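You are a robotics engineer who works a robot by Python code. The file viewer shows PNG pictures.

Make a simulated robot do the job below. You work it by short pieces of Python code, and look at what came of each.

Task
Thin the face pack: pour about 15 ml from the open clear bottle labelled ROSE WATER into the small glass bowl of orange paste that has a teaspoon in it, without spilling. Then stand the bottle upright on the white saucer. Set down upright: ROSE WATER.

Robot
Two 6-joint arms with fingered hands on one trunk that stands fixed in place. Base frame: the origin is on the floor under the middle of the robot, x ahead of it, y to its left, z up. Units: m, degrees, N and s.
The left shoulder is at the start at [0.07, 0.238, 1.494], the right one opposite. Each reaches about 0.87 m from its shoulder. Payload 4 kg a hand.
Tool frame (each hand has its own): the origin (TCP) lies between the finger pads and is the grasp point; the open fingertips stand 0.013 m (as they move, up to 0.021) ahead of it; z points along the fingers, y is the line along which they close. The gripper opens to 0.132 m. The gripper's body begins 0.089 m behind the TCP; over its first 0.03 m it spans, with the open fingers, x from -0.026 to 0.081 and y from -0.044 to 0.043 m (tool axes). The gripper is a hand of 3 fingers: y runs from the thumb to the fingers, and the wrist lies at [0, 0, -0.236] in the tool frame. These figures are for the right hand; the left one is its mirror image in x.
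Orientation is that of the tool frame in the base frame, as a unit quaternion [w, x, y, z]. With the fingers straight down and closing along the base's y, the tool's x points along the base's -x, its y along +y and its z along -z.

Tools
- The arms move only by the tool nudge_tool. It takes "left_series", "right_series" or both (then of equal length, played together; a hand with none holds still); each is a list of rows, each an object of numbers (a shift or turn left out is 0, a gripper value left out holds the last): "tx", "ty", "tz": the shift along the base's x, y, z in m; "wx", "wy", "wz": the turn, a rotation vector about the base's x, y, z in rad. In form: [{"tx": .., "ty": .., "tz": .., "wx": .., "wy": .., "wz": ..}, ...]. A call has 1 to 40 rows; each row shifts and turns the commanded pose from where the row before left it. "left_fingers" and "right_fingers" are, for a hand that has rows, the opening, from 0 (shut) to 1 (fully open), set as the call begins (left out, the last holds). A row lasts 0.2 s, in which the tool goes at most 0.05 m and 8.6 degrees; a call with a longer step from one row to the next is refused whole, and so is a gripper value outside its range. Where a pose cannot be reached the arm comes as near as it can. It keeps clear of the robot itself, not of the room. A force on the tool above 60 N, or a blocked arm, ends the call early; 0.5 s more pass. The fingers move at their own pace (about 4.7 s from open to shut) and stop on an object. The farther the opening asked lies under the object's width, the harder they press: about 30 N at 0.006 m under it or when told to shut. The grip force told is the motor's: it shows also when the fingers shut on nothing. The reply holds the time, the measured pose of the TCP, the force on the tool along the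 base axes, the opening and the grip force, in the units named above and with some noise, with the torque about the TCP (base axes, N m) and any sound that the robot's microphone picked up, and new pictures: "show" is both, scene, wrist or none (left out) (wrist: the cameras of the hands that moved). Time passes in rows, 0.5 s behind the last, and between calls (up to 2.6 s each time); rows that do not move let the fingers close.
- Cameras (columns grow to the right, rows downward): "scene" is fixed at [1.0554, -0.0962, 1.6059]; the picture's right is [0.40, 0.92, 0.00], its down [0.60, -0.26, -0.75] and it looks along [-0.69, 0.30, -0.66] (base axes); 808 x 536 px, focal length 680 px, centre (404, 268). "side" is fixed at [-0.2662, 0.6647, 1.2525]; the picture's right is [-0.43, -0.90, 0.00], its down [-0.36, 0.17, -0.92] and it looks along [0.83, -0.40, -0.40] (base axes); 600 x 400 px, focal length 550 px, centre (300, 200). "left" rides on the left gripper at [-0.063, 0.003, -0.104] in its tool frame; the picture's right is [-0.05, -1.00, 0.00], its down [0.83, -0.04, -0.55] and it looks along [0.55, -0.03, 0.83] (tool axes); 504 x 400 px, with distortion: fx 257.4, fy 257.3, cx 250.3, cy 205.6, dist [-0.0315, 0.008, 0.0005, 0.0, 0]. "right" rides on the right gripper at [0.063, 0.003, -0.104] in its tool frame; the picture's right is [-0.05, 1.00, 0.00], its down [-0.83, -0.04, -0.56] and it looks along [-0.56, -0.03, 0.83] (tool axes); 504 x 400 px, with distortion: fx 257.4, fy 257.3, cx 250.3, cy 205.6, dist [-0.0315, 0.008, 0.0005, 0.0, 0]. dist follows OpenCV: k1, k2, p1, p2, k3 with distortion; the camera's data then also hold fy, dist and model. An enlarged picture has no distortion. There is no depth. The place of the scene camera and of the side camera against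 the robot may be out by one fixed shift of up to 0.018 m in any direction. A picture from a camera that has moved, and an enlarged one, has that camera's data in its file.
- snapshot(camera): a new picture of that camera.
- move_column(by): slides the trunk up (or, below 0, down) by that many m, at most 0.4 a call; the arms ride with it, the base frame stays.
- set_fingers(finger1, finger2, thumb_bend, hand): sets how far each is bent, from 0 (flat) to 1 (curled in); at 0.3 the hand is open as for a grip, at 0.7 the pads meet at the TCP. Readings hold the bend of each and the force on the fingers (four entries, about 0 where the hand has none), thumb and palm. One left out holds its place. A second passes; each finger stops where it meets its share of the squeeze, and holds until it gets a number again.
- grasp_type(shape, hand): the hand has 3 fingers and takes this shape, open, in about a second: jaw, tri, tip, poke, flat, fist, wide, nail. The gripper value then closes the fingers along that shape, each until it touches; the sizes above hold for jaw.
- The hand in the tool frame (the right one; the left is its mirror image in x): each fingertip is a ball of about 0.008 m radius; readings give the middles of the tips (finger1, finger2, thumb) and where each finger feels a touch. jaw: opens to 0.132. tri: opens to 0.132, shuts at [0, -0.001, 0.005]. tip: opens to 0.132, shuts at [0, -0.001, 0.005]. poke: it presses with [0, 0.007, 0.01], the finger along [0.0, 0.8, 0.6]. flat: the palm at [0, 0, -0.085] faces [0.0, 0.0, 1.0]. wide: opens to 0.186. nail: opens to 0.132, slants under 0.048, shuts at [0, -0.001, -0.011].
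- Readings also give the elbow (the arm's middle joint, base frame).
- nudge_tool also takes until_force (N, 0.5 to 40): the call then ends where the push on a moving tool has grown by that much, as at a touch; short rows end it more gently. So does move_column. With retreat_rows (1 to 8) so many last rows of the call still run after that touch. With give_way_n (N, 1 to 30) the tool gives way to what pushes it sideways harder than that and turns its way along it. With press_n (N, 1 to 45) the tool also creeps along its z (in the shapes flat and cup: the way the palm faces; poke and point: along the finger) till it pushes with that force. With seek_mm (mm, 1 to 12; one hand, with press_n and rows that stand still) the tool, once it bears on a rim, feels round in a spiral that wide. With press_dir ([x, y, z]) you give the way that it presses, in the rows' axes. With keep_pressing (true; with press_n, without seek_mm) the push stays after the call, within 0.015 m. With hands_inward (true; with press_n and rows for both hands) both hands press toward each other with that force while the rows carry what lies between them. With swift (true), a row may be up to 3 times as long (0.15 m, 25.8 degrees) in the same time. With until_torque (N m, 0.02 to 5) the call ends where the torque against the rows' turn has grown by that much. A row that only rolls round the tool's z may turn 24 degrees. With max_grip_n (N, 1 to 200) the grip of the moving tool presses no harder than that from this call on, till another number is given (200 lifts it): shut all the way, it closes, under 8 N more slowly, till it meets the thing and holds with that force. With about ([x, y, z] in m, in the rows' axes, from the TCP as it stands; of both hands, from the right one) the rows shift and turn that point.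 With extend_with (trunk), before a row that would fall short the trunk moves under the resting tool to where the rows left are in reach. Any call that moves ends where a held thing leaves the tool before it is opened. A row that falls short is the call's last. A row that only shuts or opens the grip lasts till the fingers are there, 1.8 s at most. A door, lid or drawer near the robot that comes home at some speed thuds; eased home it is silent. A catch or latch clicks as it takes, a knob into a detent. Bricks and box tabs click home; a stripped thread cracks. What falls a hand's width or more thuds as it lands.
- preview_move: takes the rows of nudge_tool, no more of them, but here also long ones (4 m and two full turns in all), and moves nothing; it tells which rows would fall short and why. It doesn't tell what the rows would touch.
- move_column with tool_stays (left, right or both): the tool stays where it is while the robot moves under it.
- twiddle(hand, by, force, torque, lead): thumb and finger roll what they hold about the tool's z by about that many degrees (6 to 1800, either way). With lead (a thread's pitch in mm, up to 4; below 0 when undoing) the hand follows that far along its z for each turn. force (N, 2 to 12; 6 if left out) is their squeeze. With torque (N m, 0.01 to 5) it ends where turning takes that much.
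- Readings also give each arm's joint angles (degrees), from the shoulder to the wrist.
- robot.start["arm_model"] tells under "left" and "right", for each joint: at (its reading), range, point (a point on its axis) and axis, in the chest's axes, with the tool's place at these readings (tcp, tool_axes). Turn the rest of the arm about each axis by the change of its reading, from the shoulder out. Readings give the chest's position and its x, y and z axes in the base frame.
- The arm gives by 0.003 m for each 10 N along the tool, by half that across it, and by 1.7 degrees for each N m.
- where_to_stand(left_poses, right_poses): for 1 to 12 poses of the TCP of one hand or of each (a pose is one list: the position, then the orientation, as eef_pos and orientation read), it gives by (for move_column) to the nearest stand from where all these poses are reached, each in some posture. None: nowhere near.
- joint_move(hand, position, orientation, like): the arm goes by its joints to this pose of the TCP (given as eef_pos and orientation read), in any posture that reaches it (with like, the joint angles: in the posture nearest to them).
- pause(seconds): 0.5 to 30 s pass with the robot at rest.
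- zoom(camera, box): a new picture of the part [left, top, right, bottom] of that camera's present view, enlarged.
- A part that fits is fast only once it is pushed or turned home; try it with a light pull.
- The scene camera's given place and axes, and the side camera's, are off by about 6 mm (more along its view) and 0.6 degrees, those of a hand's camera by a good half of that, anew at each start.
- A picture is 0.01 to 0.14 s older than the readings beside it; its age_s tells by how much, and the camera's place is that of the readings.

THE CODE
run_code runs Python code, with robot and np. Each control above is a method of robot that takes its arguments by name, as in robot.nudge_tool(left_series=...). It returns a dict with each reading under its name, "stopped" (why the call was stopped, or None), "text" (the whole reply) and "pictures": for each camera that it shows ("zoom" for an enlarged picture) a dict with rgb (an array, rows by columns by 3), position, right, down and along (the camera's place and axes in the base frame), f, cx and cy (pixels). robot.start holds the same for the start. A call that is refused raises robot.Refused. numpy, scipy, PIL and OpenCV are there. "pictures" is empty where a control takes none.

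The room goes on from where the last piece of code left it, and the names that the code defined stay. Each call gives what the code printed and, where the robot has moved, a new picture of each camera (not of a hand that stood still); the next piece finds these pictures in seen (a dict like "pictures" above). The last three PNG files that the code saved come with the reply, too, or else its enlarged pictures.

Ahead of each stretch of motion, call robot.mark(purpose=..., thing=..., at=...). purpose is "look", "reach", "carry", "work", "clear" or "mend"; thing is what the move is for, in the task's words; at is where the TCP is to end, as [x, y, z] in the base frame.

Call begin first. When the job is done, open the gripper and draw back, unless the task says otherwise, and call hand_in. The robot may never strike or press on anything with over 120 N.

Request:
begin()

```text
The code runs in /workdir/runs/start0.
time_s: 0.0
left_eef_pos: [0.3673, 0.5026, 1.083]
left_orientation: [-0.001, 0.001, 1.0, -0.001]
left_ft_force: [0.5, -0.3, -0.5]
left_moment: [-0.02, 0.01, 0.03]
left_finger_gap: 0.1318
left_gripper_force: 0.1
left_shape: jaw
left_bend: [0.3, 0.3, 0.3]
left_finger forces: [0.0, 0.0, 0.0, 0.1, 0.0, 0.0]
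left_fingertips: [[-0.0119, 0.0741, 0.0047], [0.0114, 0.0739, 0.0052], [-0.0003, -0.0752, 0.0043]]
left_joint angles: [-28.8, 87.9, 0.0, 105.8, -100.6, 63.0, -72.2]
left_elbow: [0.0903, 0.5596, 1.47]
right_eef_pos: [0.5447, -0.2371, 1.0305]
right_orientation: [-0.001, 0.0, 1.0, 0.0]
right_ft_force: [-0.1, 0.0, -0.3]
right_moment: [-0.02, -0.04, -0.01]
right_finger_gap: 0.1321
right_gripper_force: 0.0
right_shape: jaw
right_bend: [0.3, 0.3, 0.3]
right_finger forces: [0.0, 0.1, 0.0, 0.1, 0.0, 0.0]
right_fingertips: [[0.0122, 0.0744, 0.0051], [-0.0125, 0.0737, 0.0046], [-0.0003, -0.0754, 0.0037]]
right_joint angles: [24.4, 0.0, 0.0, 80.8, 0.0, -105.1, -90.0]
right_elbow: [0.2291, -0.239, 1.217]
trunk travel left (down, up): [-0.94, 0.0]
chest position: [0.0033, 0.0026, 1.4939]
chest axes: [[1.0, 0.0, -0.0022], [0.0, 1.0, -0.0012], [0.0022, 0.0012, 1.0]]
at 0 s; pictures: scene, right, left, side
```

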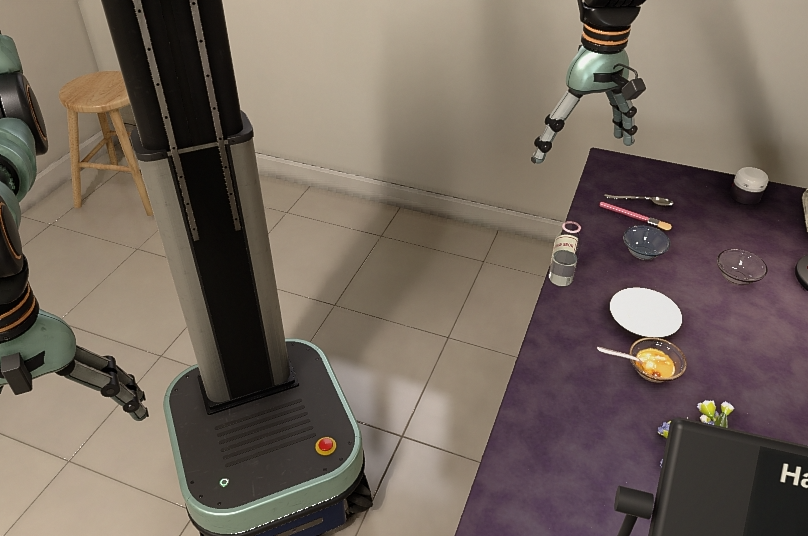

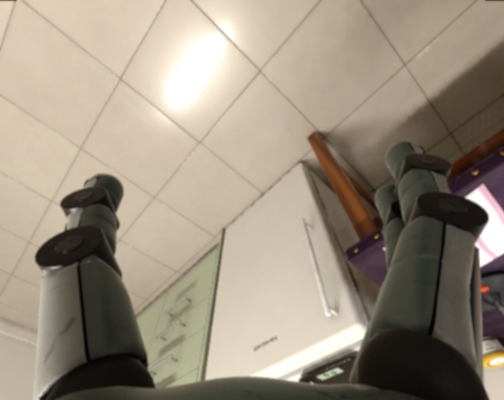

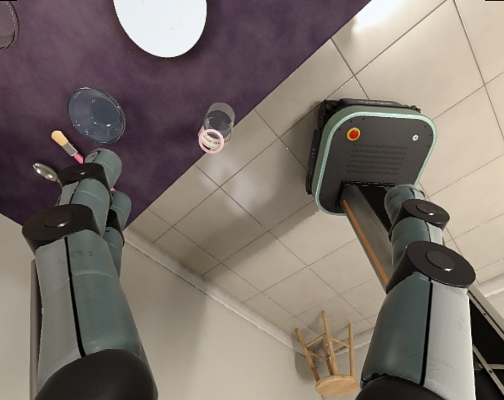

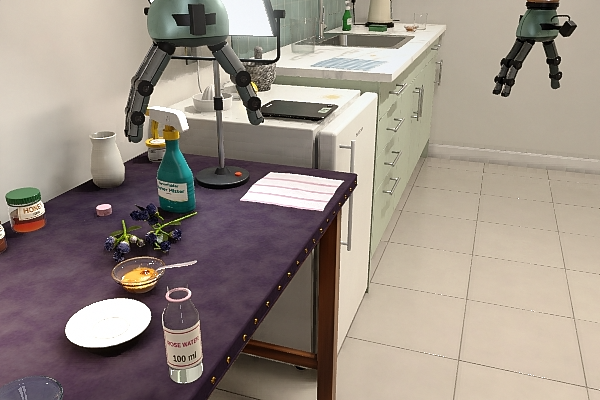

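```python
from PIL import Image
import json
S=robot.start
print(S.keys())
for k,v in S['pictures'].items():
    print(k,{a:(b if a!='rgb' else b.shape) for a,b in v.items()})
print(json.dumps(S['arm_model'],default=str))
z1=robot.zoom(camera='scene',box=[520,200,620,300])
z2=robot.zoom(camera='side',box=[130,275,240,395])
z3=robot.zoom(camera='scene',box=[585,275,705,395])
for z in (z1,z2,z3):
    print({a:(b if a!='rgb' else b.shape) for a,b in z['pictures']['zoom'].items()})
```

```text
dict_keys(['stopped', 'text', 'time_s', 'left_eef_pos', 'left_orientation', 'left_ft_force', 'left_moment', 'left_finger_gap', 'left_gripper_force', 'left_shape', 'left_bend', 'left_finger forces', 'left_fingertips', 'left_joint angles', 'left_elbow', 'right_eef_pos', 'right_orientation', 'right_ft_force', 'right_moment', 'right_finger_gap', 'right_gripper_force', 'right_shape', 'right_bend', 'right_finger forces', 'right_fingertips', 'right_joint angles', 'right_elbow', 'trunk travel left (down, up)', 'chest position', 'chest axes', 'pictures', 'arm_model'])
scene {'position': array([ 1.0554, -0.0962,  1.6059]), 'right': array([0.3997, 0.9166, 0.    ]), 'down': array([ 0.6021, -0.2626, -0.754 ]), 'along': array([-0.6911,  0.3014, -0.6569]), 'f': 680.3, 'cx': 404.0, 'cy': 268.0, 'age_s': 0.019, 'rgb': (536, 808, 3)}
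right {'position': array([ 0.4807, -0.2338,  1.1362]), 'right': array([ 0.0527,  0.9986, -0.0025]), 'down': array([ 0.8312, -0.0425,  0.5544]), 'along': array([ 0.5535, -0.0312, -0.8323]), 'f': 257.4, 'cx': 250.3, 'cy': 205.6, 'fy': 257.3, 'dist': array([-0.0315,  0.008 ,  0.0005,  0.    ,  0.    ]), 'model': 'radial', 'age_s': 0.038, 'rgb': (400, 504, 3)}
left {'position': array([0.431 , 0.5053, 1.1868]), 'right': array([ 0.0519, -0.9987,  0.0018]), 'down': array([-0.829 , -0.0421,  0.5575]), 'along': array([-0.5567, -0.0304, -0.8301]), 'f': 257.4, 'cx': 250.3, 'cy': 205.6, 'fy': 257.3, 'dist': array([-0.0315,  0.008 ,  0.0005,  0.    ,  0.    ]), 'model': 'radial', 'age_s': 0.024, 'rgb': (400, 504, 3)}
side {'position': array([-0.2662,  0.6647,  1.2525]), 'right': array([-0.4314, -0.9022,  0.    ]), 'down': array([-0.3568,  0.1706, -0.9185]), 'along': array([ 0.8286, -0.3962, -0.3955]), 'f': 549.5, 'cx': 300.0, 'cy': 200.0, 'age_s': 0.038, 'rgb': (400, 600, 3)}
{"left": {"at": [-28.76, 87.86, 0.0, 105.84, -100.55, 62.97, -72.18], "range": [[-66.0, 170.0], [-23.0, 147.0], [0.0, 0.0], [2.0, 144.0], [-164.0, 164.0], [-115.0, 115.0], [-172.0, 172.0]], "point": [[0.0668, 0.1661, 0.0008], [0.0668, 0.2359, 0.0009], [0.065, 0.332, -0.0022], [0.0873, 0.5563, -0.0236], [0.1796, 0.5575, -0.0741], [0.3618, 0.4991, -0.1712], [0.362, 0.4992, -0.2262]], "axis": [[0.0, -1.0, -0.0012], [0.8777, 0.0006, -0.4793], [0.0, 0.0, 0.0], [-0.4789, -0.0364, -0.8771], [-0.8492, 0.2723, 0.4524], [0.3063, 0.9519, 0.0021], [-0.0028, -0.0013, 1.0]], "slides": [false, false, false, false, false, false, false], "tcp": [0.3625, 0.4994, -0.4075], "tool_axes": [[-1.0, 0.0003, -0.0028], [0.0003, 1.0, 0.0013], [0.0028, 0.0013, -1.0]]}, "right": {"at": [24.37, 0.01, 0.0, 80.84, 0.0, -105.14, -90.04], "range":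 [[-66.0, 170.0], [-23.0, 147.0], [0.0, 0.0], [2.0, 144.0], [-164.0, 164.0], [-115.0, 115.0], [-172.0, 172.0]], "point": [[0.0668, -0.1696, 0.0004], [0.0668, -0.2394, 0.0003], [0.1066, -0.2393, -0.0872], [0.2269, -0.2391, -0.279], [0.3321, -0.2392, -0.2812], [0.539, -0.2392, -0.2244], [0.5392, -0.2392, -0.2794]], "axis": [[0.0, -1.0, -0.0012], [-0.91, 0.0005, -0.4146], [0.0, 0.0, 0.0], [-0.0001, -1.0, -0.001], [0.9644, -0.0003, 0.2644], [-0.0001, -1.0, -0.001], [0.0033, 0.001, -1.0]], "slides": [false, false, false, false, false, false, false], "tcp": [0.5398, -0.239, -0.4608], "tool_axes": [[-1.0, -0.0006, -0.0033], [-0.0006, 1.0, 0.001], [0.0033, 0.001, -1.0]]}}
{'position': array([ 1.0554, -0.0962,  1.6059]), 'right': array([0.3997, 0.9166, 0.    ]), 'down': array([ 0.6021, -0.2626, -0.754 ]), 'along': array([-0.6911,  0.3014, -0.6569]), 'f': 3646.4, 'cx': -485.8, 'cy': 364.5, 'age_s': 0.019, 'rgb': (536, 808, 3)}
{'position': array([-0.2662,  0.6647,  1.2525]), 'right': array([-0.4314, -0.9022,  0.    ]), 'down': array([-0.3568,  0.1706, -0.9185]), 'along': array([ 0.8286, -0.3962, -0.3955]), 'f': 1831.7, 'cx': 683.3, 'cy': -250.0, 'age_s': 0.038, 'rgb': (400, 600, 3)}
{'position': array([ 1.0554, -0.0962,  1.6059]), 'right': array([0.3997, 0.9166, 0.    ]), 'down': array([ 0.6021, -0.2626, -0.754 ]), 'along': array([-0.6911,  0.3014, -0.6569]), 'f': 3038.7, 'cx': -672.5, 'cy': -31.3, 'age_s': 0.019, 'rgb': (536, 808, 3)}
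at 0 s; pictures: 002_zoom.png, 003_zoom.png, 004_zoom.png
```

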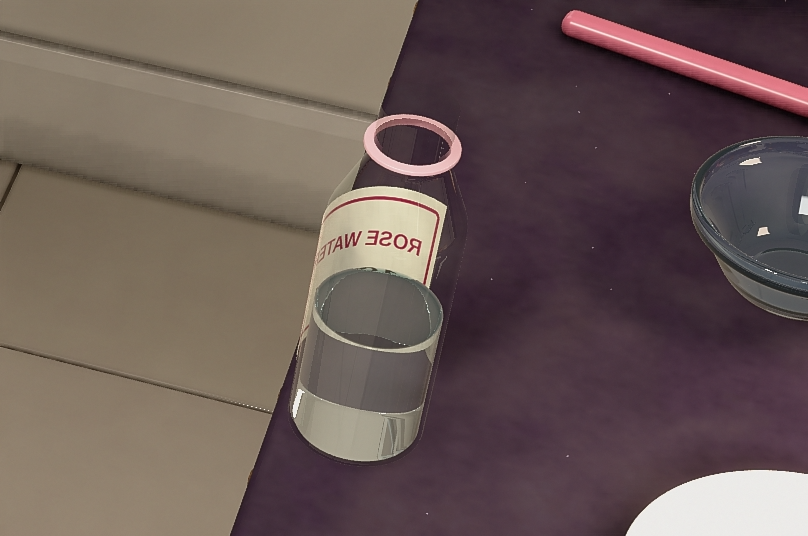

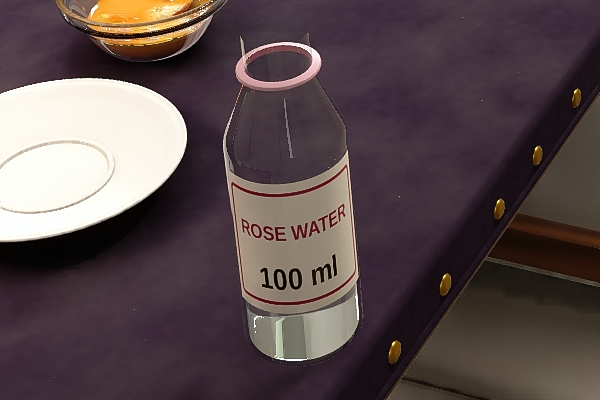

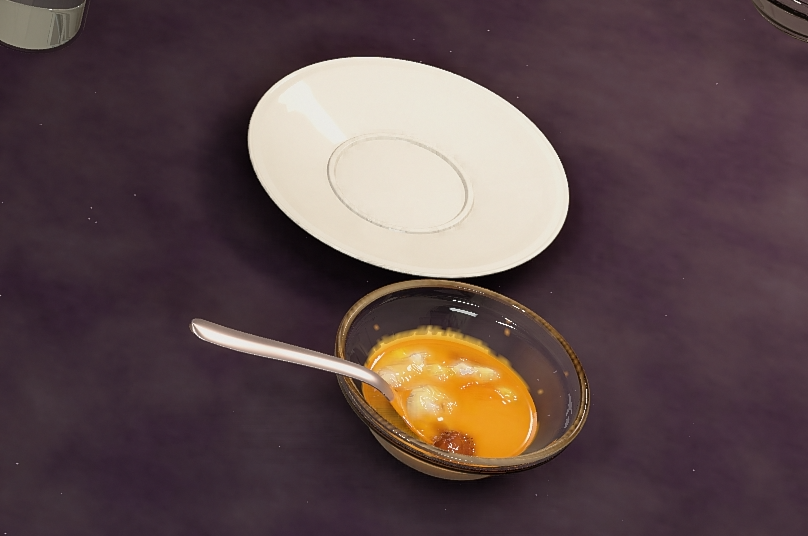

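```python
import cv2
from scipy.spatial.transform import Rotation as Rot
from scipy.optimize import least_squares
def Z(cam,box,name=None):
    p=robot.zoom(camera=cam,box=box)['pictures']['zoom']
    if name: Image.fromarray(p['rgb']).save(name)
    return p
def ray(p,u,v):
    if p.get('dist') is not None:
        K=np.array([[p['f'],0,p['cx']],[0,p.get('fy',p['f']),p['cy']],[0,0,1]])
        x,y=cv2.undistortPoints(np.array([[[u,v]]],float),K,np.array(p['dist']))[0,0]
    else:
        x=(u-p['cx'])/p['f'];y=(v-p['cy'])/p.get('fy',p['f'])
    d=p['right']*x+p['down']*y+p['along']
    return np.array(p['position']),d/np.linalg.norm(d)
def proj(p,X):
    X=np.atleast_2d(X)-p['position']
    x=X@p['right']/(X@p['along']);y=X@p['down']/(X@p['along'])
    if p.get('dist') is not None:
        k1,k2,p1,p2,k3=p['dist'];r2=x*x+y*y
        s=1+k1*r2+k2*r2*r2
        x,y=x*s+2*p1*x*y+p2*(r2+2*x*x),y*s+p1*(r2+2*y*y)+2*p2*x*y
    return np.stack([x*p['f']+p['cx'],y*p.get('fy',p['f'])+p['cy']],1)
def tri(rs):
    A=np.zeros((3,3));b=np.zeros(3)
    for o,d in rs:
        M=np.eye(3)-np.outer(d,d);A+=M;b+=M@o
    X=np.linalg.solve(A,b)
    return X,[round(float(np.linalg.norm(np.cross(X-o,d))),4) for o,d in rs]
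def onz(p,u,v,z):
    o,d=ray(p,u,v);return o+d*(z-o[2])/d[2]
np.set_printoptions(precision=4,suppress=True)
pb_scene=z1['pictures']['zoom'];pb_side=z2['pictures']['zoom'];pw_scene=z3['pictures']['zoom']
pw_side=Z('side',[55,245,215,355],'a.png')
pb_left=Z('left',[175,90,255,165],'b.png')
ps_left=Z('left',[100,0,220,80],'c.png')
print(tri([ray(pb_scene,413,145),ray(pb_side,278,66)]))
print(tri([ray(pb_scene,413,145),ray(pb_side,278,66),ray(S['pictures']['left'],211,141)]))
```

```text
(array([0.31  , 0.5507, 0.8809]), [0.0025, 0.0025])
(array([0.3146, 0.5488, 0.8799]), [0.0046, 0.0033, 0.0039])
at 0 s; pictures: a.png, b.png, c.png
```

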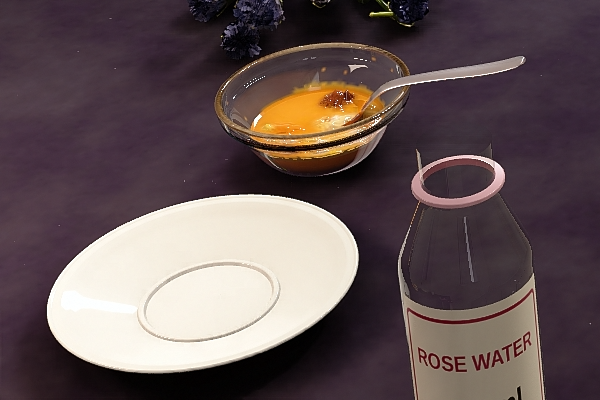

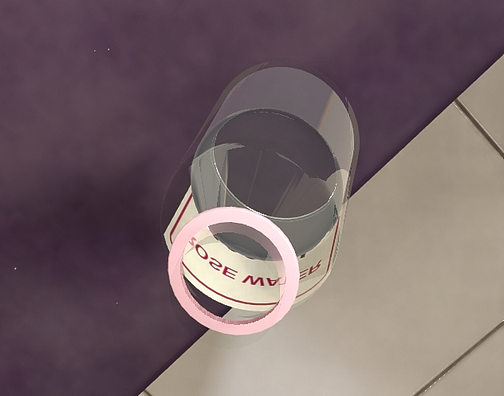

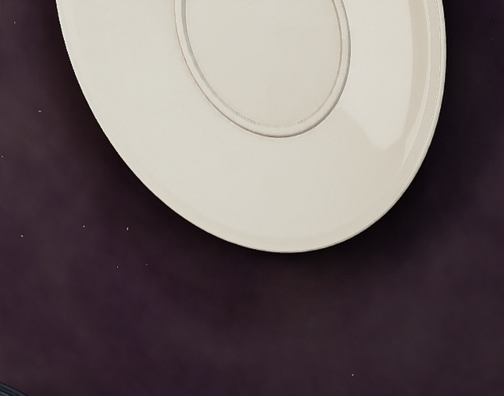

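```python
from PIL import ImageDraw
def Rq(q): return Rot.from_quat([q[1],q[2],q[3],q[0]]).as_matrix()
def tips(r,h): return np.array(r[h+'_eef_pos'])+np.array(r[h+'_fingertips'])@Rq(r[h+'_orientation']).T
def over(p,Xs,name,rad=3,col='red'):
    im=Image.fromarray(p['rgb']);d=ImageDraw.Draw(im)
    for u,v in proj(p,Xs): d.ellipse([u-rad,v-rad,u+rad,v+rad],outline=col)
    im.save(name)
TL=tips(S,'left');TR=tips(S,'right')
f1=Z('scene',[520,95,650,180]);over(f1,TL,'a.png');print(proj(f1,TL))
f2=Z('side',[115,60,275,160]);over(f2,TL,'b.png');print(proj(f2,TL))
f3=Z('side',[485,50,575,110]);over(f3,TR,'c.png');print(proj(f3,TR))
```

```text
[[720.1252 306.3562]
 [658.6122 262.7309]
 [163.7317 412.9202]]
[[ 51.6161 262.6854]
 [ 65.7461 283.172 ]
 [516.2664 216.6943]]
[[130.7432 261.6578]
 [ 71.8551 244.3354]
 [462.4453 206.3562]]
at 0 s; pictures: a.png, b.png, c.png
```

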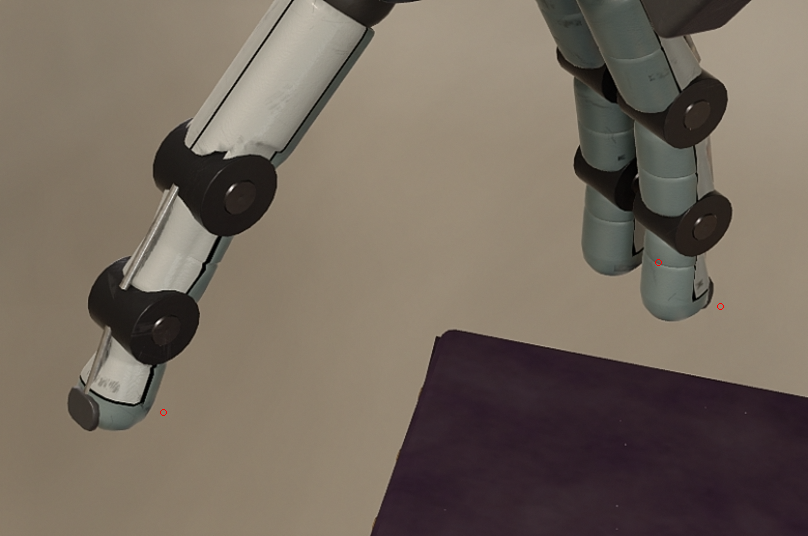

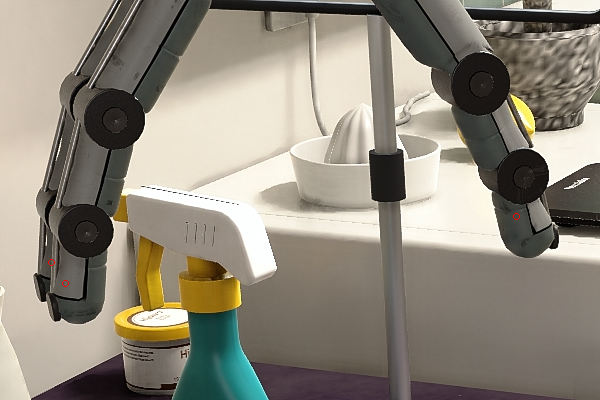

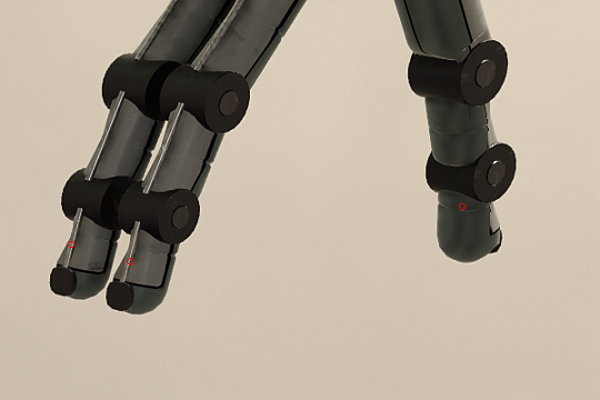

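```python
f4=Z('scene',[95,370,175,430]);over(f4,TR,'a.png');print(proj(f4,TR))
f5=Z('scene',[585,180,705,270],'b.png')
f6=Z('left',[20,80,150,190],'c.png')
```

```text
[[ 536.8111  268.6565]
 [ 559.7802  424.9174]
 [-852.8717  782.2271]]
at 0 s; pictures: a.png, b.png, c.png
```

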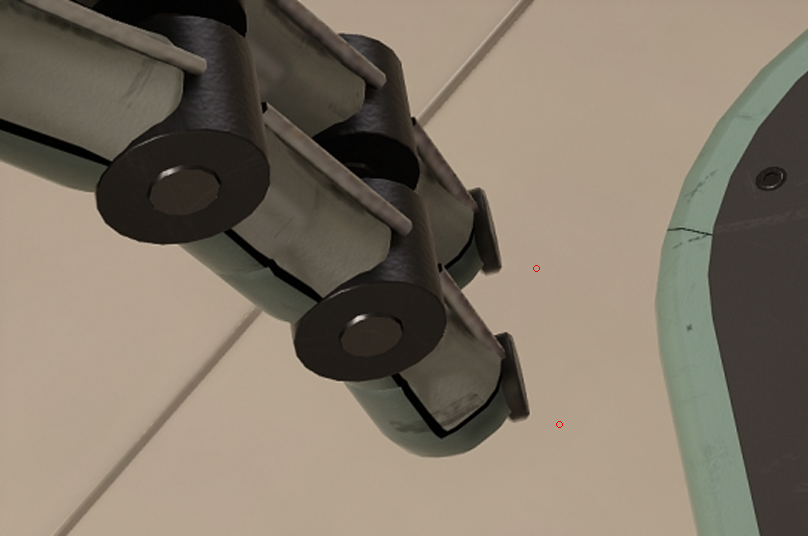

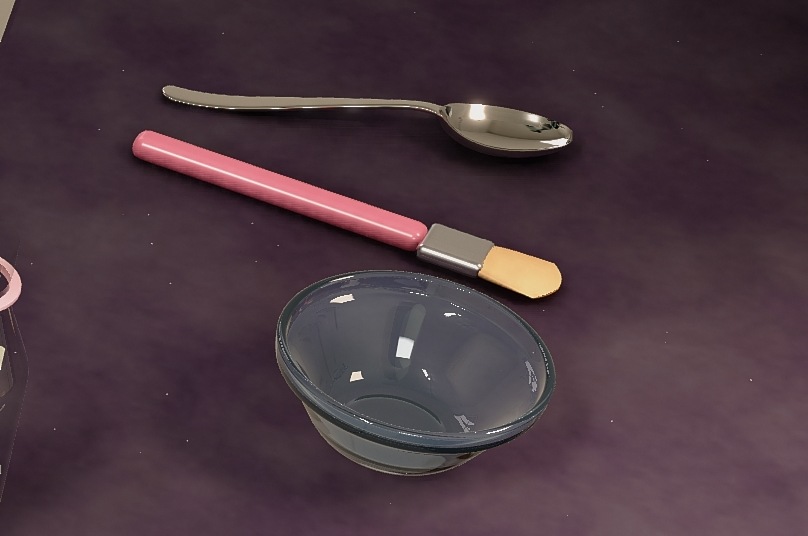

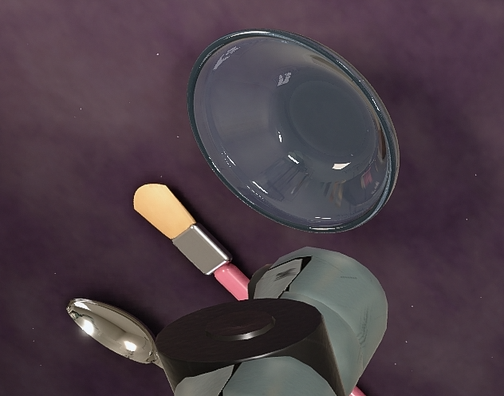

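```python
def contour(mask,n=40,border=3):
    cs,_=cv2.findContours(mask.astype(np.uint8),cv2.RETR_EXTERNAL,cv2.CHAIN_APPROX_NONE)
    c=max(cs,key=cv2.contourArea)[:,0,:].astype(float)
    h,w=mask.shape
    c=c[(c[:,0]>border)&(c[:,1]>border)&(c[:,0]<w-border)&(c[:,1]<h-border)]
    return c[np.linspace(0,len(c)-1,n).astype(int)]+0.5
def white(p): return p['rgb'].min(2)>130
def pink(p,box):
    a=p['rgb'].astype(int);m=(a[...,0]>130)&(a[...,0]-a[...,1]>18)&(a[...,2]>=a[...,1]-6)&(a[...,1]>75)
    M=np.zeros_like(m);M[box[1]:box[3],box[0]:box[2]]=m[box[1]:box[3],box[0]:box[2]]
    return cv2.morphologyEx(M.astype(np.uint8),cv2.MORPH_OPEN,np.ones((3,3),np.uint8))
circ={
 'saucer':[('scene',pw_scene,contour(white(pw_scene))),('side',pw_side,contour(white(pw_side))),('left',ps_left,contour(white(ps_left)))],
 'ring':[('scene',pb_scene,contour(pink(pb_scene,[355,105,470,182]))),('side',pb_side,contour(pink(pb_side,[228,35,330,95]))),('left',pb_left,contour(pink(pb_left,[160,200,305,340])))],
 'bowl':[('scene',pw_scene,np.array([[335,348],[350,310],[385,286],[432,279],[490,291],[545,322],[578,360],[590,400],[578,437],[545,463],[495,474]],float)),
         ('side',pw_side,np.array([[214,105],[228,78],[270,54],[335,42],[385,50],[405,64],[410,82],[398,115],[360,139],[290,151],[240,142],[221,125]],float))],
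 'blue':[('scene',f5,np.array([[276,340],[292,300],[330,277],[380,270],[450,279],[510,308],[545,345],[556,382],[540,420],[500,445],[445,452]],float)),
         ('left',f6,np.array([[187,90],[200,52],[255,30],[320,48],[372,93],[399,165],[383,212],[330,233],[260,213],[208,160]],float))],
}
known=[('scene',f1,TL,[[671,291],[610,247],[115,398]]),('side',f2,TL[1:],[[79,299],[527,234]]),('side',f3,TR,[[139,286],[81,270],[467,233]]),('scene',f4,TR[1:2],[[440,387]])]
pts={'spoontip':[('scene',pw_scene,(191,325)),('side',pw_side,(526,59))],
     'well':[('scene',pw_scene,(400,183)),('side',pw_side,(208.5,301))],
     'ferrule':[('scene',f5,(458,245)),('left',f6,(199,250))],
     'spoon2':[('scene',f5,(573,135)),('left',f6,(68,304))]}
cams=['scene','side','left']
def corr(p,c):
    R=Rot.from_rotvec(c[3:]).as_matrix();q=dict(p)
    q['position']=p['position']+c[:3]
    for k in('right','down','along'): q[k]=R@p[k]
    return q
c0={'saucer':[.45,.65,.78,.07],'ring':[.31,.55,.88,.016],'bowl':[.58,.6,.8,.045],'blue':[.3,.7,.8,.045]}
def unpack(x):
    C={c:x[6*i:6*i+6].copy() for i,c in enumerate(cams)};sh=x[18:21]
    k=21;CI={}
    for n in circ: CI[n]=x[k:k+4];k+=4
    P={}
    for n in pts: P[n]=x[k:k+3];k+=3
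    return C,sh,CI,P
def circres(p,uv,c):
    t=np.linspace(0,2*np.pi,721)
    X=np.stack([c[0]+c[3]*np.cos(t),c[1]+c[3]*np.sin(t),c[2]+0*t],1)
    e=proj(p,X);out=[]
    for w in uv:
        i=np.argmin(((e[:-1]-w)**2).sum(1));tg=e[i+1]-e[i];tg/=np.linalg.norm(tg)
        out.append(tg[0]*(w-e[i])[1]-tg[1]*(w-e[i])[0])
    return np.array(out)/p['f']*((c[:3]-p['position'])@p['along'])
def res(x):
    C,sh,CI,P=unpack(x);r=[]
    r+=list(sh/0.009)
    for c in('scene','side'): r+=list((C[c][:3]-sh)/0.006)+list(C[c][3:]/0.008)
    r+=list(C['left'][:3]/0.0025)+list(C['left'][3:]/0.005)
    for c,p,X,uv in known:
        q=corr(p,C[c]);dep=(X-q['position'])@q['along']
        r+=list(((proj(q,X)-uv)/q['f']*dep[:,None]).ravel()/0.001)
    for n in circ:
        for c,p,uv in circ[n]:
            r+=list(circres(corr(p,C[c]),uv,CI[n])/0.0008*np.sqrt(5/len(uv)))
    for n in pts:
        for c,p,uv in pts[n]:
            q=corr(p,C[c]);dep=(P[n]-q['position'])@q['along']
            r+=list((proj(q,P[n])[0]-uv)/q['f']*dep/0.001)
    return np.array(r)
x0=np.r_[np.zeros(21),np.concatenate([c0[n] for n in circ]),np.concatenate([tri([ray(p,*uv) for c,p,uv in pts[n]])[0] for n in pts])]
sol=least_squares(res,x0,x_scale=0.01,diff_step=None)
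C,sh,CI,P=unpack(sol.x);print(sol.cost,C,sh,CI,P,sep='\n')
cov=np.linalg.inv(sol.jac.T@sol.jac);print(np.sqrt(np.diag(cov))[21:])
```

```text
38.639699938796916
{'scene': array([ 0.0062,  0.0124, -0.0033, -0.0006, -0.0006,  0.0018]), 'side': array([ 0.0015,  0.0038,  0.0039, -0.0029, -0.0015, -0.0002]), 'left': array([ 0.0028,  0.0034,  0.002 ,  0.01  , -0.0013,  0.0003])}
[0.0032 0.0066 0.0003]
{'saucer': array([0.4621, 0.6303, 0.7747, 0.0597]), 'ring': array([0.3212, 0.5535, 0.8825, 0.0151]), 'bowl': array([0.5652, 0.5672, 0.7892, 0.0445]), 'blue': array([0.3167, 0.7442, 0.7893, 0.044 ])}
{'spoontip': array([0.5215, 0.4793, 0.8087]), 'well': array([0.4616, 0.6307, 0.7636]), 'ferrule': array([0.2524, 0.8202, 0.7669]), 'spoon2': array([0.2213, 0.8938, 0.7713])}
[0.0013 0.0012 0.0015 0.0003 0.0012 0.0008 0.001  0.0003 0.0013 0.0013
 0.0015 0.0003 0.0019 0.0021 0.0025 0.0004 0.0015 0.0012 0.0015 0.0016
 0.0014 0.0018 0.0035 0.0042 0.0047 0.0046 0.0058 0.0056]
at 0 s; pictures: none, as the robot has not moved
```

```python
for c,p,X,uv in known:
    q=corr(p,C[c]);dep=(X-q['position'])@q['along'];print(c,((proj(q,X)-uv)/q['f']*dep[:,None]).ravel()*1000)
for n in circ:
    for c,p,uv in circ[n]:
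        r=circres(corr(p,C[c]),uv,CI[n])*1000;print(n,c,r.mean().round(2),r.std().round(2))
for n in pts:
    for c,p,uv in pts[n]:
        q=corr(p,C[c]);dep=(P[n]-q['position'])@q['along'];print(n,c,(proj(q,P[n])[0]-uv)/q['f']*dep*1000)
def gam(p,g=0.6,s=2):
    a=(255*(p['rgb']/255.)**g).astype(np.uint8);im=Image.fromarray(a);return im.resize((int(im.width*s),int(im.height*s)),Image.BICUBIC)
n1=Z('side',[150,280,215,335]);gam(n1).save('a.png')
n2=Z('side',[155,340,215,392]);gam(n2).save('b.png')
n3=Z('scene',[535,210,600,292]);gam(n3,s=1.5).save('c.png')
```

```text
scene [ 0.4896 -0.2082  0.5597 -0.1021 -0.4638 -0.4553]
side [ 0.1561  0.208   0.1622 -0.3103]
side [-0.0789  0.3823 -0.3563 -0.1     0.5699 -0.3031]
scene [0.6363 0.7928]
saucer scene 0.12 0.27
saucer side 0.04 0.2
saucer left -0.14 0.12
ring scene 0.38 0.5
ring side -0.53 1.5
ring left 0.16 0.31
bowl scene -0.26 0.77
bowl side 0.79 1.35
blue scene 0.63 0.92
blue left -0.4 0.54
spoontip scene [-0.5415  0.1364]
spoontip side [-0.5417 -0.1766]
well scene [ 0.2365 -0.0914]
well side [0.2357 0.1059]
ferrule scene [ 0.2103 -0.041 ]
ferrule left [0.1741 0.0571]
spoon2 scene [ 0.1166 -0.0479]
spoon2 left [0.102 0.01 ]
at 0 s; pictures: a.png, b.png, c.png
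```

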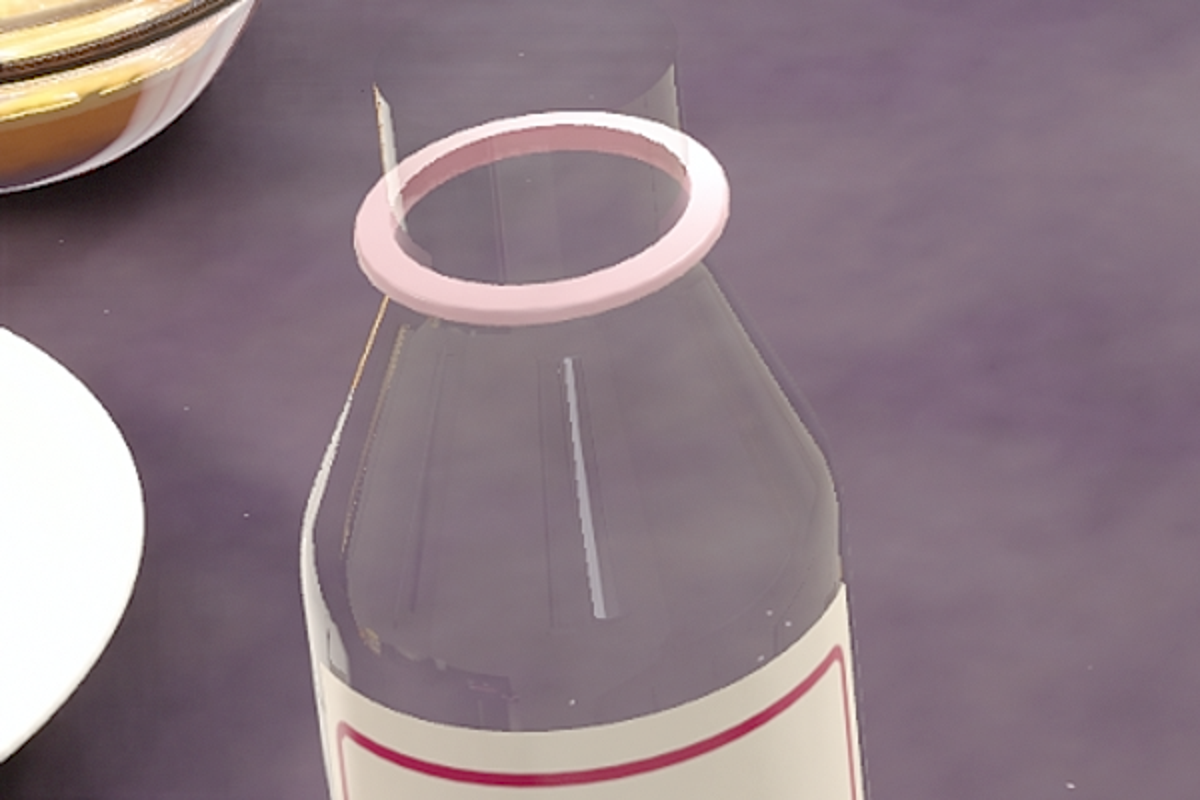

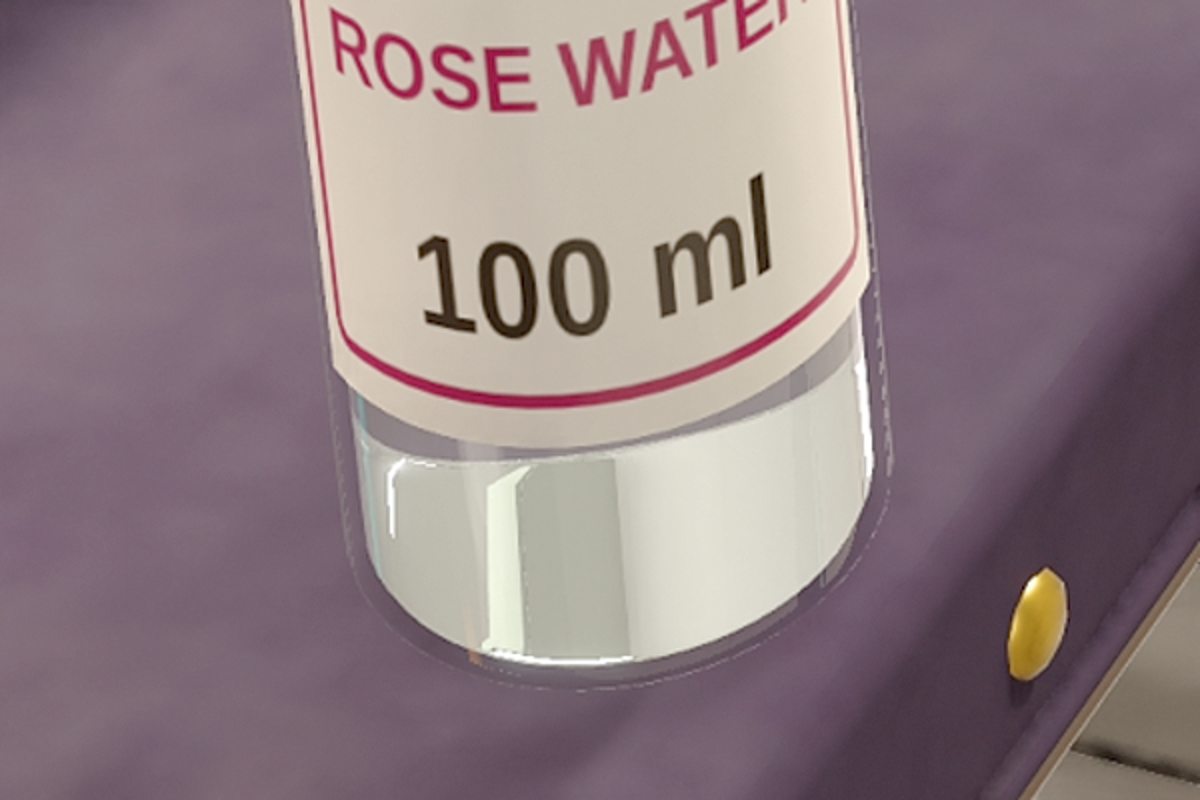

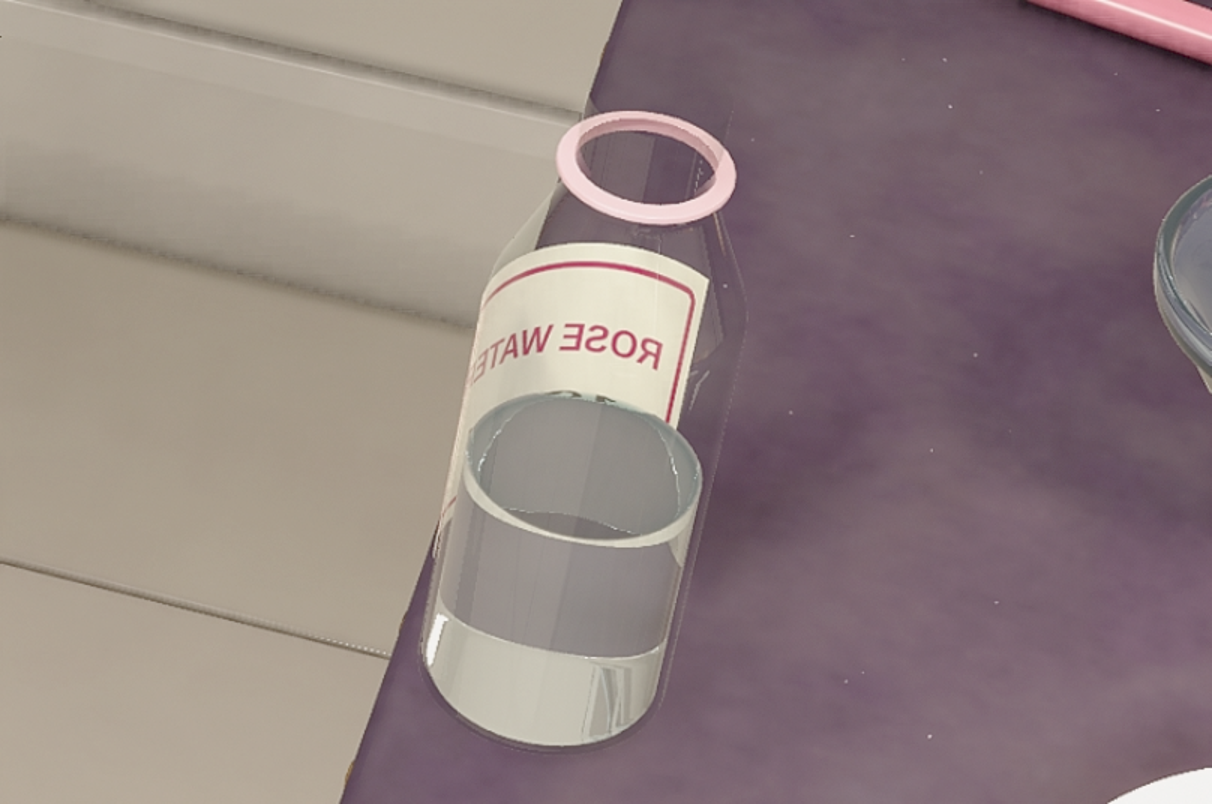

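```python
ring_side=np.array([[354,238],[368,194],[410,155],[480,122],[575,111],[660,124],[712,155],[730,198],[718,240],[670,283],[600,312],[510,324],[425,314],[370,281]])/2
circ['ring'][1]=('side',n1,ring_side)
ring_scene=np.array([[556,158],[570,128],[600,114],[635,111],[685,121],[720,143],[737,178],[722,208],[690,222],[655,224],[605,213],[570,189]])/1.5
circ['ring'][0]=('scene',n3,ring_scene)
sol=least_squares(res,sol.x,x_scale=0.01)
C,sh,CI,P=unpack(sol.x);print(sol.cost,C,sh,CI,P,sep='\n')
bx,by=CI['ring'][:2]
def fitc(obs,z0,r0,free=False):
    f=lambda v:np.concatenate([circres(corr(p,C[c]),np.array(uv,float),np.r_[(v[2:4] if free else [bx,by]),v[0],v[1]]) for c,p,uv in obs])*1000
    s=least_squares(f,[z0,r0]+([bx,by] if free else []),x_scale=0.01);return s.x,s.fun.std().round(2)
lvl_sc=('scene',n3,np.array([[464,462],[478,422],[520,398],[570,391],[630,402],[680,432],[703,475],[690,520],[650,543],[600,547],[540,536],[485,504]])/1.5)
bot_sc=('scene',n3,np.array([[428,670],[450,706],[500,736],[560,747],[610,740],[645,715]])/1.5)
bot_sd=('side',n2,np.array([[378,578],[420,625],[490,656],[570,665],[680,654],[780,607],[840,550]])/2)
bot_out=('side',n2,np.array([[360,595],[410,648],[490,682],[580,690],[700,670],[800,618],[870,545]])/2)
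print('level',fitc([lvl_sc],.81,.02))
print('bottom in',fitc([bot_sc],.76,.02),fitc([bot_sd],.76,.02),fitc([bot_sc,bot_sd],.76,.02,True))
print('bottom out',fitc([bot_out],.76,.02))
def prof(c,p,u,v):
    o,d=ray(corr(p,C[c]),u,v);t=((np.array([bx,by])-o[:2])@d[:2])/(d[:2]@d[:2]);X=o+t*d
    return round(X[2],4),round(np.hypot(X[0]-bx,X[1]-by),4)
for n,uv in dict(topL=(373,85),topR=(675,62),nL=(385,298),nR=(705,258),shL=(302,530),shR=(835,470),bL=(322,790),bR=(868,780)).items(): print(n,prof('side',n1,uv[0]/2,uv[1]/2))
for n,uv in dict(oL=(340,480),oR=(890,460),iL=(358,480),iR=(873,460)).items(): print(n,prof('side',n2,uv[0]/2,uv[1]/2))
for n,uv in dict(topL=(588,88),topR=(732,108),shL=(490,275),shR=(748,310),wL=(448,540),wR=(685,570),oR=(693,575)).items(): print(n,prof('scene',n3,uv[0]/1.5,uv[1]/1.5))
```

```text
27.964855741855406
{'scene': array([ 0.0062,  0.0121, -0.0036, -0.0004, -0.0004,  0.0017]), 'side': array([ 0.0018,  0.004 ,  0.0042, -0.0031, -0.0009, -0.0004]), 'left': array([ 0.0028,  0.0036,  0.0028,  0.009 , -0.001 ,  0.0001])}
[0.0033 0.0066 0.0003]
{'saucer': array([0.462 , 0.6303, 0.7747, 0.0597]), 'ring': array([0.3204, 0.5537, 0.882 , 0.0157]), 'bowl': array([0.5651, 0.5671, 0.7891, 0.0445]), 'blue': array([0.3163, 0.7447, 0.789 , 0.044 ])}
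{'spoontip': array([0.5214, 0.4793, 0.8087]), 'well': array([0.4616, 0.6307, 0.7636]), 'ferrule': array([0.2518, 0.8208, 0.7663]), 'spoon2': array([0.2207, 0.8946, 0.7708])}
level (array([0.8121, 0.022 ]), np.float64(0.23))
bottom in (array([0.7623, 0.0214]), np.float64(0.28)) (array([0.7624, 0.0213]), np.float64(0.11)) (array([0.7625, 0.0214, 0.3204, 0.5535]), np.float64(0.16))
bottom out (array([0.7614, 0.0229]), np.float64(0.06))
topL (np.float64(0.8971), np.float64(0.0128))
topR (np.float64(0.8955), np.float64(0.012))
nL (np.float64(0.8763), np.float64(0.0137))
nR (np.float64(0.8759), np.float64(0.013))
shL (np.float64(0.8547), np.float64(0.0226))
shR (np.float64(0.8531), np.float64(0.0223))
bL (np.float64(0.8279), np.float64(0.0234))
bR (np.float64(0.8203), np.float64(0.023))
oL (np.float64(0.7694), np.float64(0.0229))
oR (np.float64(0.7619), np.float64(0.0228))
iL (np.float64(0.769), np.float64(0.0214))
iR (np.float64(0.7621), np.float64(0.0214))
topL (np.float64(0.8965), np.float64(0.0125))
topR (np.float64(0.8977), np.float64(0.0123))
shL (np.float64(0.8524), np.float64(0.0231))
shR (np.float64(0.8551), np.float64(0.0223))
wL (np.float64(0.7896), np.float64(0.0217))
wR (np.float64(0.7933), np.float64(0.0213))
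oR (np.float64(0.7925), np.float64(0.0229))
at 0 s; pictures: none, as the robot has not moved
```

```python
ZT=0.760
def rin(h,rn=0.011): return np.interp(h,[0.0023,0.093,0.118,0.1365],[0.0214,0.0214,rn,rn])
def held(deg,head=0,rn=0.011):
    t=np.radians(deg);h=np.linspace(0.0023,0.1365,1500);r=rin(h,rn)
    # height of point = h cos t - s sin t (s toward pour side)
    lvl=0.1365*np.cos(t)-rn*np.sin(t)+head
    s0=np.clip((h*np.cos(t)-lvl)/np.sin(t)/r,-1,1)
    A=r*r*(np.arccos(s0)-s0*np.sqrt(1-s0*s0))
    return A.mean()*(h[-1]-h[0])*1e6
print('V0',np.pi*.0214**2*(.8121-.7623)*1e6)
for d in range(70,92,1): print(d,[round(held(d,hd),1) for hd in(0,0.001,0.002,0.003)])
AM=S['arm_model']['left'];CP=np.array(S['chest position']);CA=np.array(S['chest axes']).T
def fk(q,dz=0,full=False):
    R=np.eye(3);t=np.zeros(3);js=[]
    for i in range(7):
        p=np.array(AM['point'][i]);a=np.array(AM['axis'][i]);js.append(R@p+t)
        if i==2: continue
        Ri=Rot.from_rotvec(a/np.linalg.norm(a)*np.radians(q[i]-AM['at'][i])).as_matrix()
        t=R@(p-Ri@p)+t;R=R@Ri
    pos=CA@(R@np.array(AM['tcp'])+t)+CP+[0,0,dz];Rt=CA@R@np.array(AM['tool_axes']).T
    if full: return pos,Rt,np.array(js)@CA.T+CP+[0,0,dz]
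    return pos,Rt
idx=[0,1,3,4,5,6];lo=np.array([AM['range'][i][0] for i in idx]);hi=np.array([AM['range'][i][1] for i in idx])
def ik(pos,R,q0,dz=0):
    def f(v):
        q=np.zeros(7);q[idx]=v;p,Rt=fk(q,dz)
        return np.r_[p-pos,0.2*Rot.from_matrix(Rt@R.T).as_rotvec()]
    s=least_squares(f,np.clip(np.array(q0)[idx],lo+.01,hi-.01),bounds=(lo,hi),x_scale=10,max_nfev=60)
    q=np.zeros(7);q[idx]=s.x;return q,np.linalg.norm(s.fun)
print(fk(AM['at']))
sc=corr(S['pictures']['scene'],C['scene']);sd=corr(S['pictures']['side'],C['side'])
print('edge',onz(sc,590,149,ZT),onz(sc,457,533,ZT),onz(sd,356,175,ZT))
for n,uv in dict(flow1=(112,255),flow2=(165,250),spray=(178,210),stand=(222,178),cap=(104,212),honey=(28,228)).items(): print(n,onz(sd,*uv,ZT))
print('clearbowl',onz(sc,742,265,.789))
```

```text
V0 71.64844382757157
70 [np.float64(132.7), np.float64(135.3), np.float64(137.8), np.float64(140.2)]
71 [np.float64(130.3), np.float64(133.1), np.float64(135.7), np.float64(138.3)]
72 [np.float64(127.6), np.float64(130.5), np.float64(133.4), np.float64(136.1)]
73 [np.float64(124.5), np.float64(127.7), np.float64(130.7), np.float64(133.7)]
74 [np.float64(121.0), np.float64(124.5), np.float64(127.8), np.float64(130.9)]
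75 [np.float64(117.1), np.float64(120.8), np.float64(124.3), np.float64(127.8)]
76 [np.float64(112.6), np.float64(116.6), np.float64(120.4), np.float64(124.2)]
77 [np.float64(107.4), np.float64(111.7), np.float64(115.9), np.float64(120.0)]
78 [np.float64(101.7), np.float64(106.2), np.float64(110.7), np.float64(115.1)]
79 [np.float64(95.7), np.float64(100.4), np.float64(105.0), np.float64(109.6)]
80 [np.float64(89.5), np.float64(94.3), np.float64(99.0), np.float64(103.7)]
81 [np.float64(83.2), np.float64(88.0), np.float64(92.8), np.float64(97.6)]
82 [np.float64(76.7), np.float64(81.5), np.float64(86.4), np.float64(91.3)]
83 [np.float64(70.3), np.float64(75.1), np.float64(79.9), np.float64(84.8)]
84 [np.float64(63.8), np.float64(68.5), np.float64(73.4), np.float64(78.3)]
85 [np.float64(57.3), np.float64(62.0), np.float64(66.9), np.float64(71.8)]
86 [np.float64(50.9), np.float64(55.6), np.float64(60.4), np.float64(65.3)]
87 [np.float64(44.7), np.float64(49.2), np.float64(54.0), np.float64(58.8)]
88 [np.float64(38.6), np.float64(43.0), np.float64(47.6), np.float64(52.4)]
89 [np.float64(32.7), np.float64(37.0), np.float64(41.5), np.float64(46.1)]
90 [np.float64(27.0), np.float64(31.1), np.float64(35.5), np.float64(40.0)]
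91 [np.float64(21.7), np.float64(25.6), np.float64(29.7), np.float64(34.0)]
(array([0.3649, 0.5015, 1.085 ]), array([[-1.    ,  0.0003,  0.0006],
       [ 0.0003,  1.    ,  0.0001],
       [-0.0006,  0.0001, -1.    ]]))
edge [-0.0409  0.8721  0.76  ] [0.6847 0.1546 0.76  ] [ 0.8677 -0.0342  0.76  ]
flow1 [0.6965 0.5948 0.76  ]
flow2 [0.6739 0.5014 0.76  ]
spray [0.8459 0.4336 0.76  ]
stand [0.9937 0.2841 0.76  ]
cap [0.9042 0.582  0.76  ]
honey [0.888  0.7332 0.76  ]
clearbowl [0.4447 0.857  0.789 ]
at 0 s; pictures: none, as the robot has not moved
```

```python
def Rtool(az,pitch):
    a,p=np.radians(az),np.radians(pitch)
    z=np.array([np.cos(a)*np.cos(p),np.sin(a)*np.cos(p),-np.sin(p)]);y=np.array([-np.sin(a),np.cos(a),0])
    return np.stack([np.cross(y,z),y,z],1)
from scipy.spatial.transform import Slerp
def track(poses,dz,q,n=5):
    out=[];worst=0
    for (p0,R0),(p1,R1) in zip(poses[:-1],poses[1:]):
        sl=Slerp([0,1],Rot.from_matrix([R0,R1]))
        for s in np.linspace(0,1,n+1)[1:]:
            q,e=ik(np.array(p0)*(1-s)+np.array(p1)*s,sl(s).as_matrix(),q,dz);worst=max(worst,e)
        out.append(q[idx].round().astype(int).tolist())
    return out,worst
for dz in(-0.15,-0.22,-0.3):
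  for az,azp in((0,0),(20,0)):
    for pt in(10,20):
        Rg=Rtool(az,pt);G=np.array([bx,by,0.83])
        poses=[(np.array(S['left_eef_pos'])+[0,0,-0.1],Rtool(0,90)),(G-0.07*Rg[:,2],Rg),(G,Rg),([0.45,0.567,0.87],Rtool(azp,pt+40)),([0.49,0.567,0.825],Rtool(azp,pt+87)),([.462,.63,.84],Rtool(20,pt))]
        o,w=track(poses,dz,AM['at'],4);print(dz,az,pt,round(w,4),o)
```

```text
-0.15 0 10 0.0734 [[-48, 42, 68, -150, -56, -72], [-38, 41, 65, -156, -49, -68], [-30, 67, 89, -110, 19, -93], [37, 33, 35, -157, 85, -117], [-14, 38, 58, -140, -28, -83]]
-0.15 0 20 0.0916 [[-61, 53, 82, -133, -46, -81], [-46, 48, 76, -147, -36, -73], [-22, 65, 88, -112, 37, -93], [45, 31, 23, -164, 85, -119], [-19, 43, 69, -119, -14, -99]]
-0.15 20 10 0.111 [[-52, 34, 85, -121, -47, -102], [-41, 35, 79, -123, -41, -100], [-50, 88, 94, -10, -4, -172], [-66, 128, 84, -48, 23, -96], [-66, 93, 94, -59, -41, -105]]
-0.15 20 20 0.1114 [[-60, 45, 98, -99, -41, -115], [-47, 42, 89, -102, -32, -114], [-66, 112, 90, -68, -6, -90], [-66, 131, 82, -47, 29, -96], [-19, 43, 69, -119, -14, -99]]
-0.22 0 10 0.1297 [[-66, 57, 85, -126, -60, -85], [-55, 56, 84, -129, -49, -84], [-44, 90, 94, -112, 8, -67], [-66, 133, 77, -36, 33, -104], [-66, 94, 95, -58, -49, -105]]
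-0.22 0 20 0.1572 [[-66, 59, 85, -126, -56, -84], [-66, 69, 92, -109, -46, -93], [-36, 90, 94, -97, 26, -82], [-66, 135, 75, -37, 40, -102], [-32, 57, 85, -73, -20, -131]]
-0.22 20 10 0.1886 [[-66, 119, 134, -164, 85, 55], [-66, 122, 125, -164, 75, 55], [-49, 94, 93, -4, -2, -172], [-66, 133, 77, -36, 33, -104], [-66, 94, 95, -58, -49, -105]]
-0.22 20 20 0.1633 [[-66, 117, 134, -164, 82, 50], [-66, 120, 122, -164, 68, 48], [-36, 90, 94, -97, 26, -82], [-66, 135, 75, -37, 40, -102], [-32, 57, 85, -73, -20, -131]]
-0.3 0 10 0.2278 [[-66, 128, 143, -164, 99, 58], [-66, 133, 134, -164, 90, 60], [-24, 90, 92, -91, 38, -88], [-66, 137, 65, -26, 51, -111], [-47, 74, 95, -69, -42, -118]]
-0.3 0 20 0.211 [[-66, 127, 143, -164, 97, 52], [-66, 131, 133, -164, 84, 51], [-19, 90, 93, -92, 49, -86], [-66, 139, 65, -29, 57, -108], [-57, 90, 97, -54, -47, -115]]
-0.3 20 10 0.1682 [[-66, 126, 143, -164, 103, 66], [-66, 129, 133, -164, 94, 66], [-24, 90, 92, -91, 38, -88], [-66, 137, 65, -26, 51, -111], [-47, 74, 95, -69, -42, -118]]
-0.3 20 20 0.1507 [[-66, 125, 144, -164, 101, 62], [-66, 127, 132, -164, 89, 60], [-19, 90, 93, -92, 49, -86], [-66, 139, 65, -29, 57, -108], [-57, 90, 97, -54, -47, -115]]
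at 0 s; pictures: none, as the robot has not moved
```

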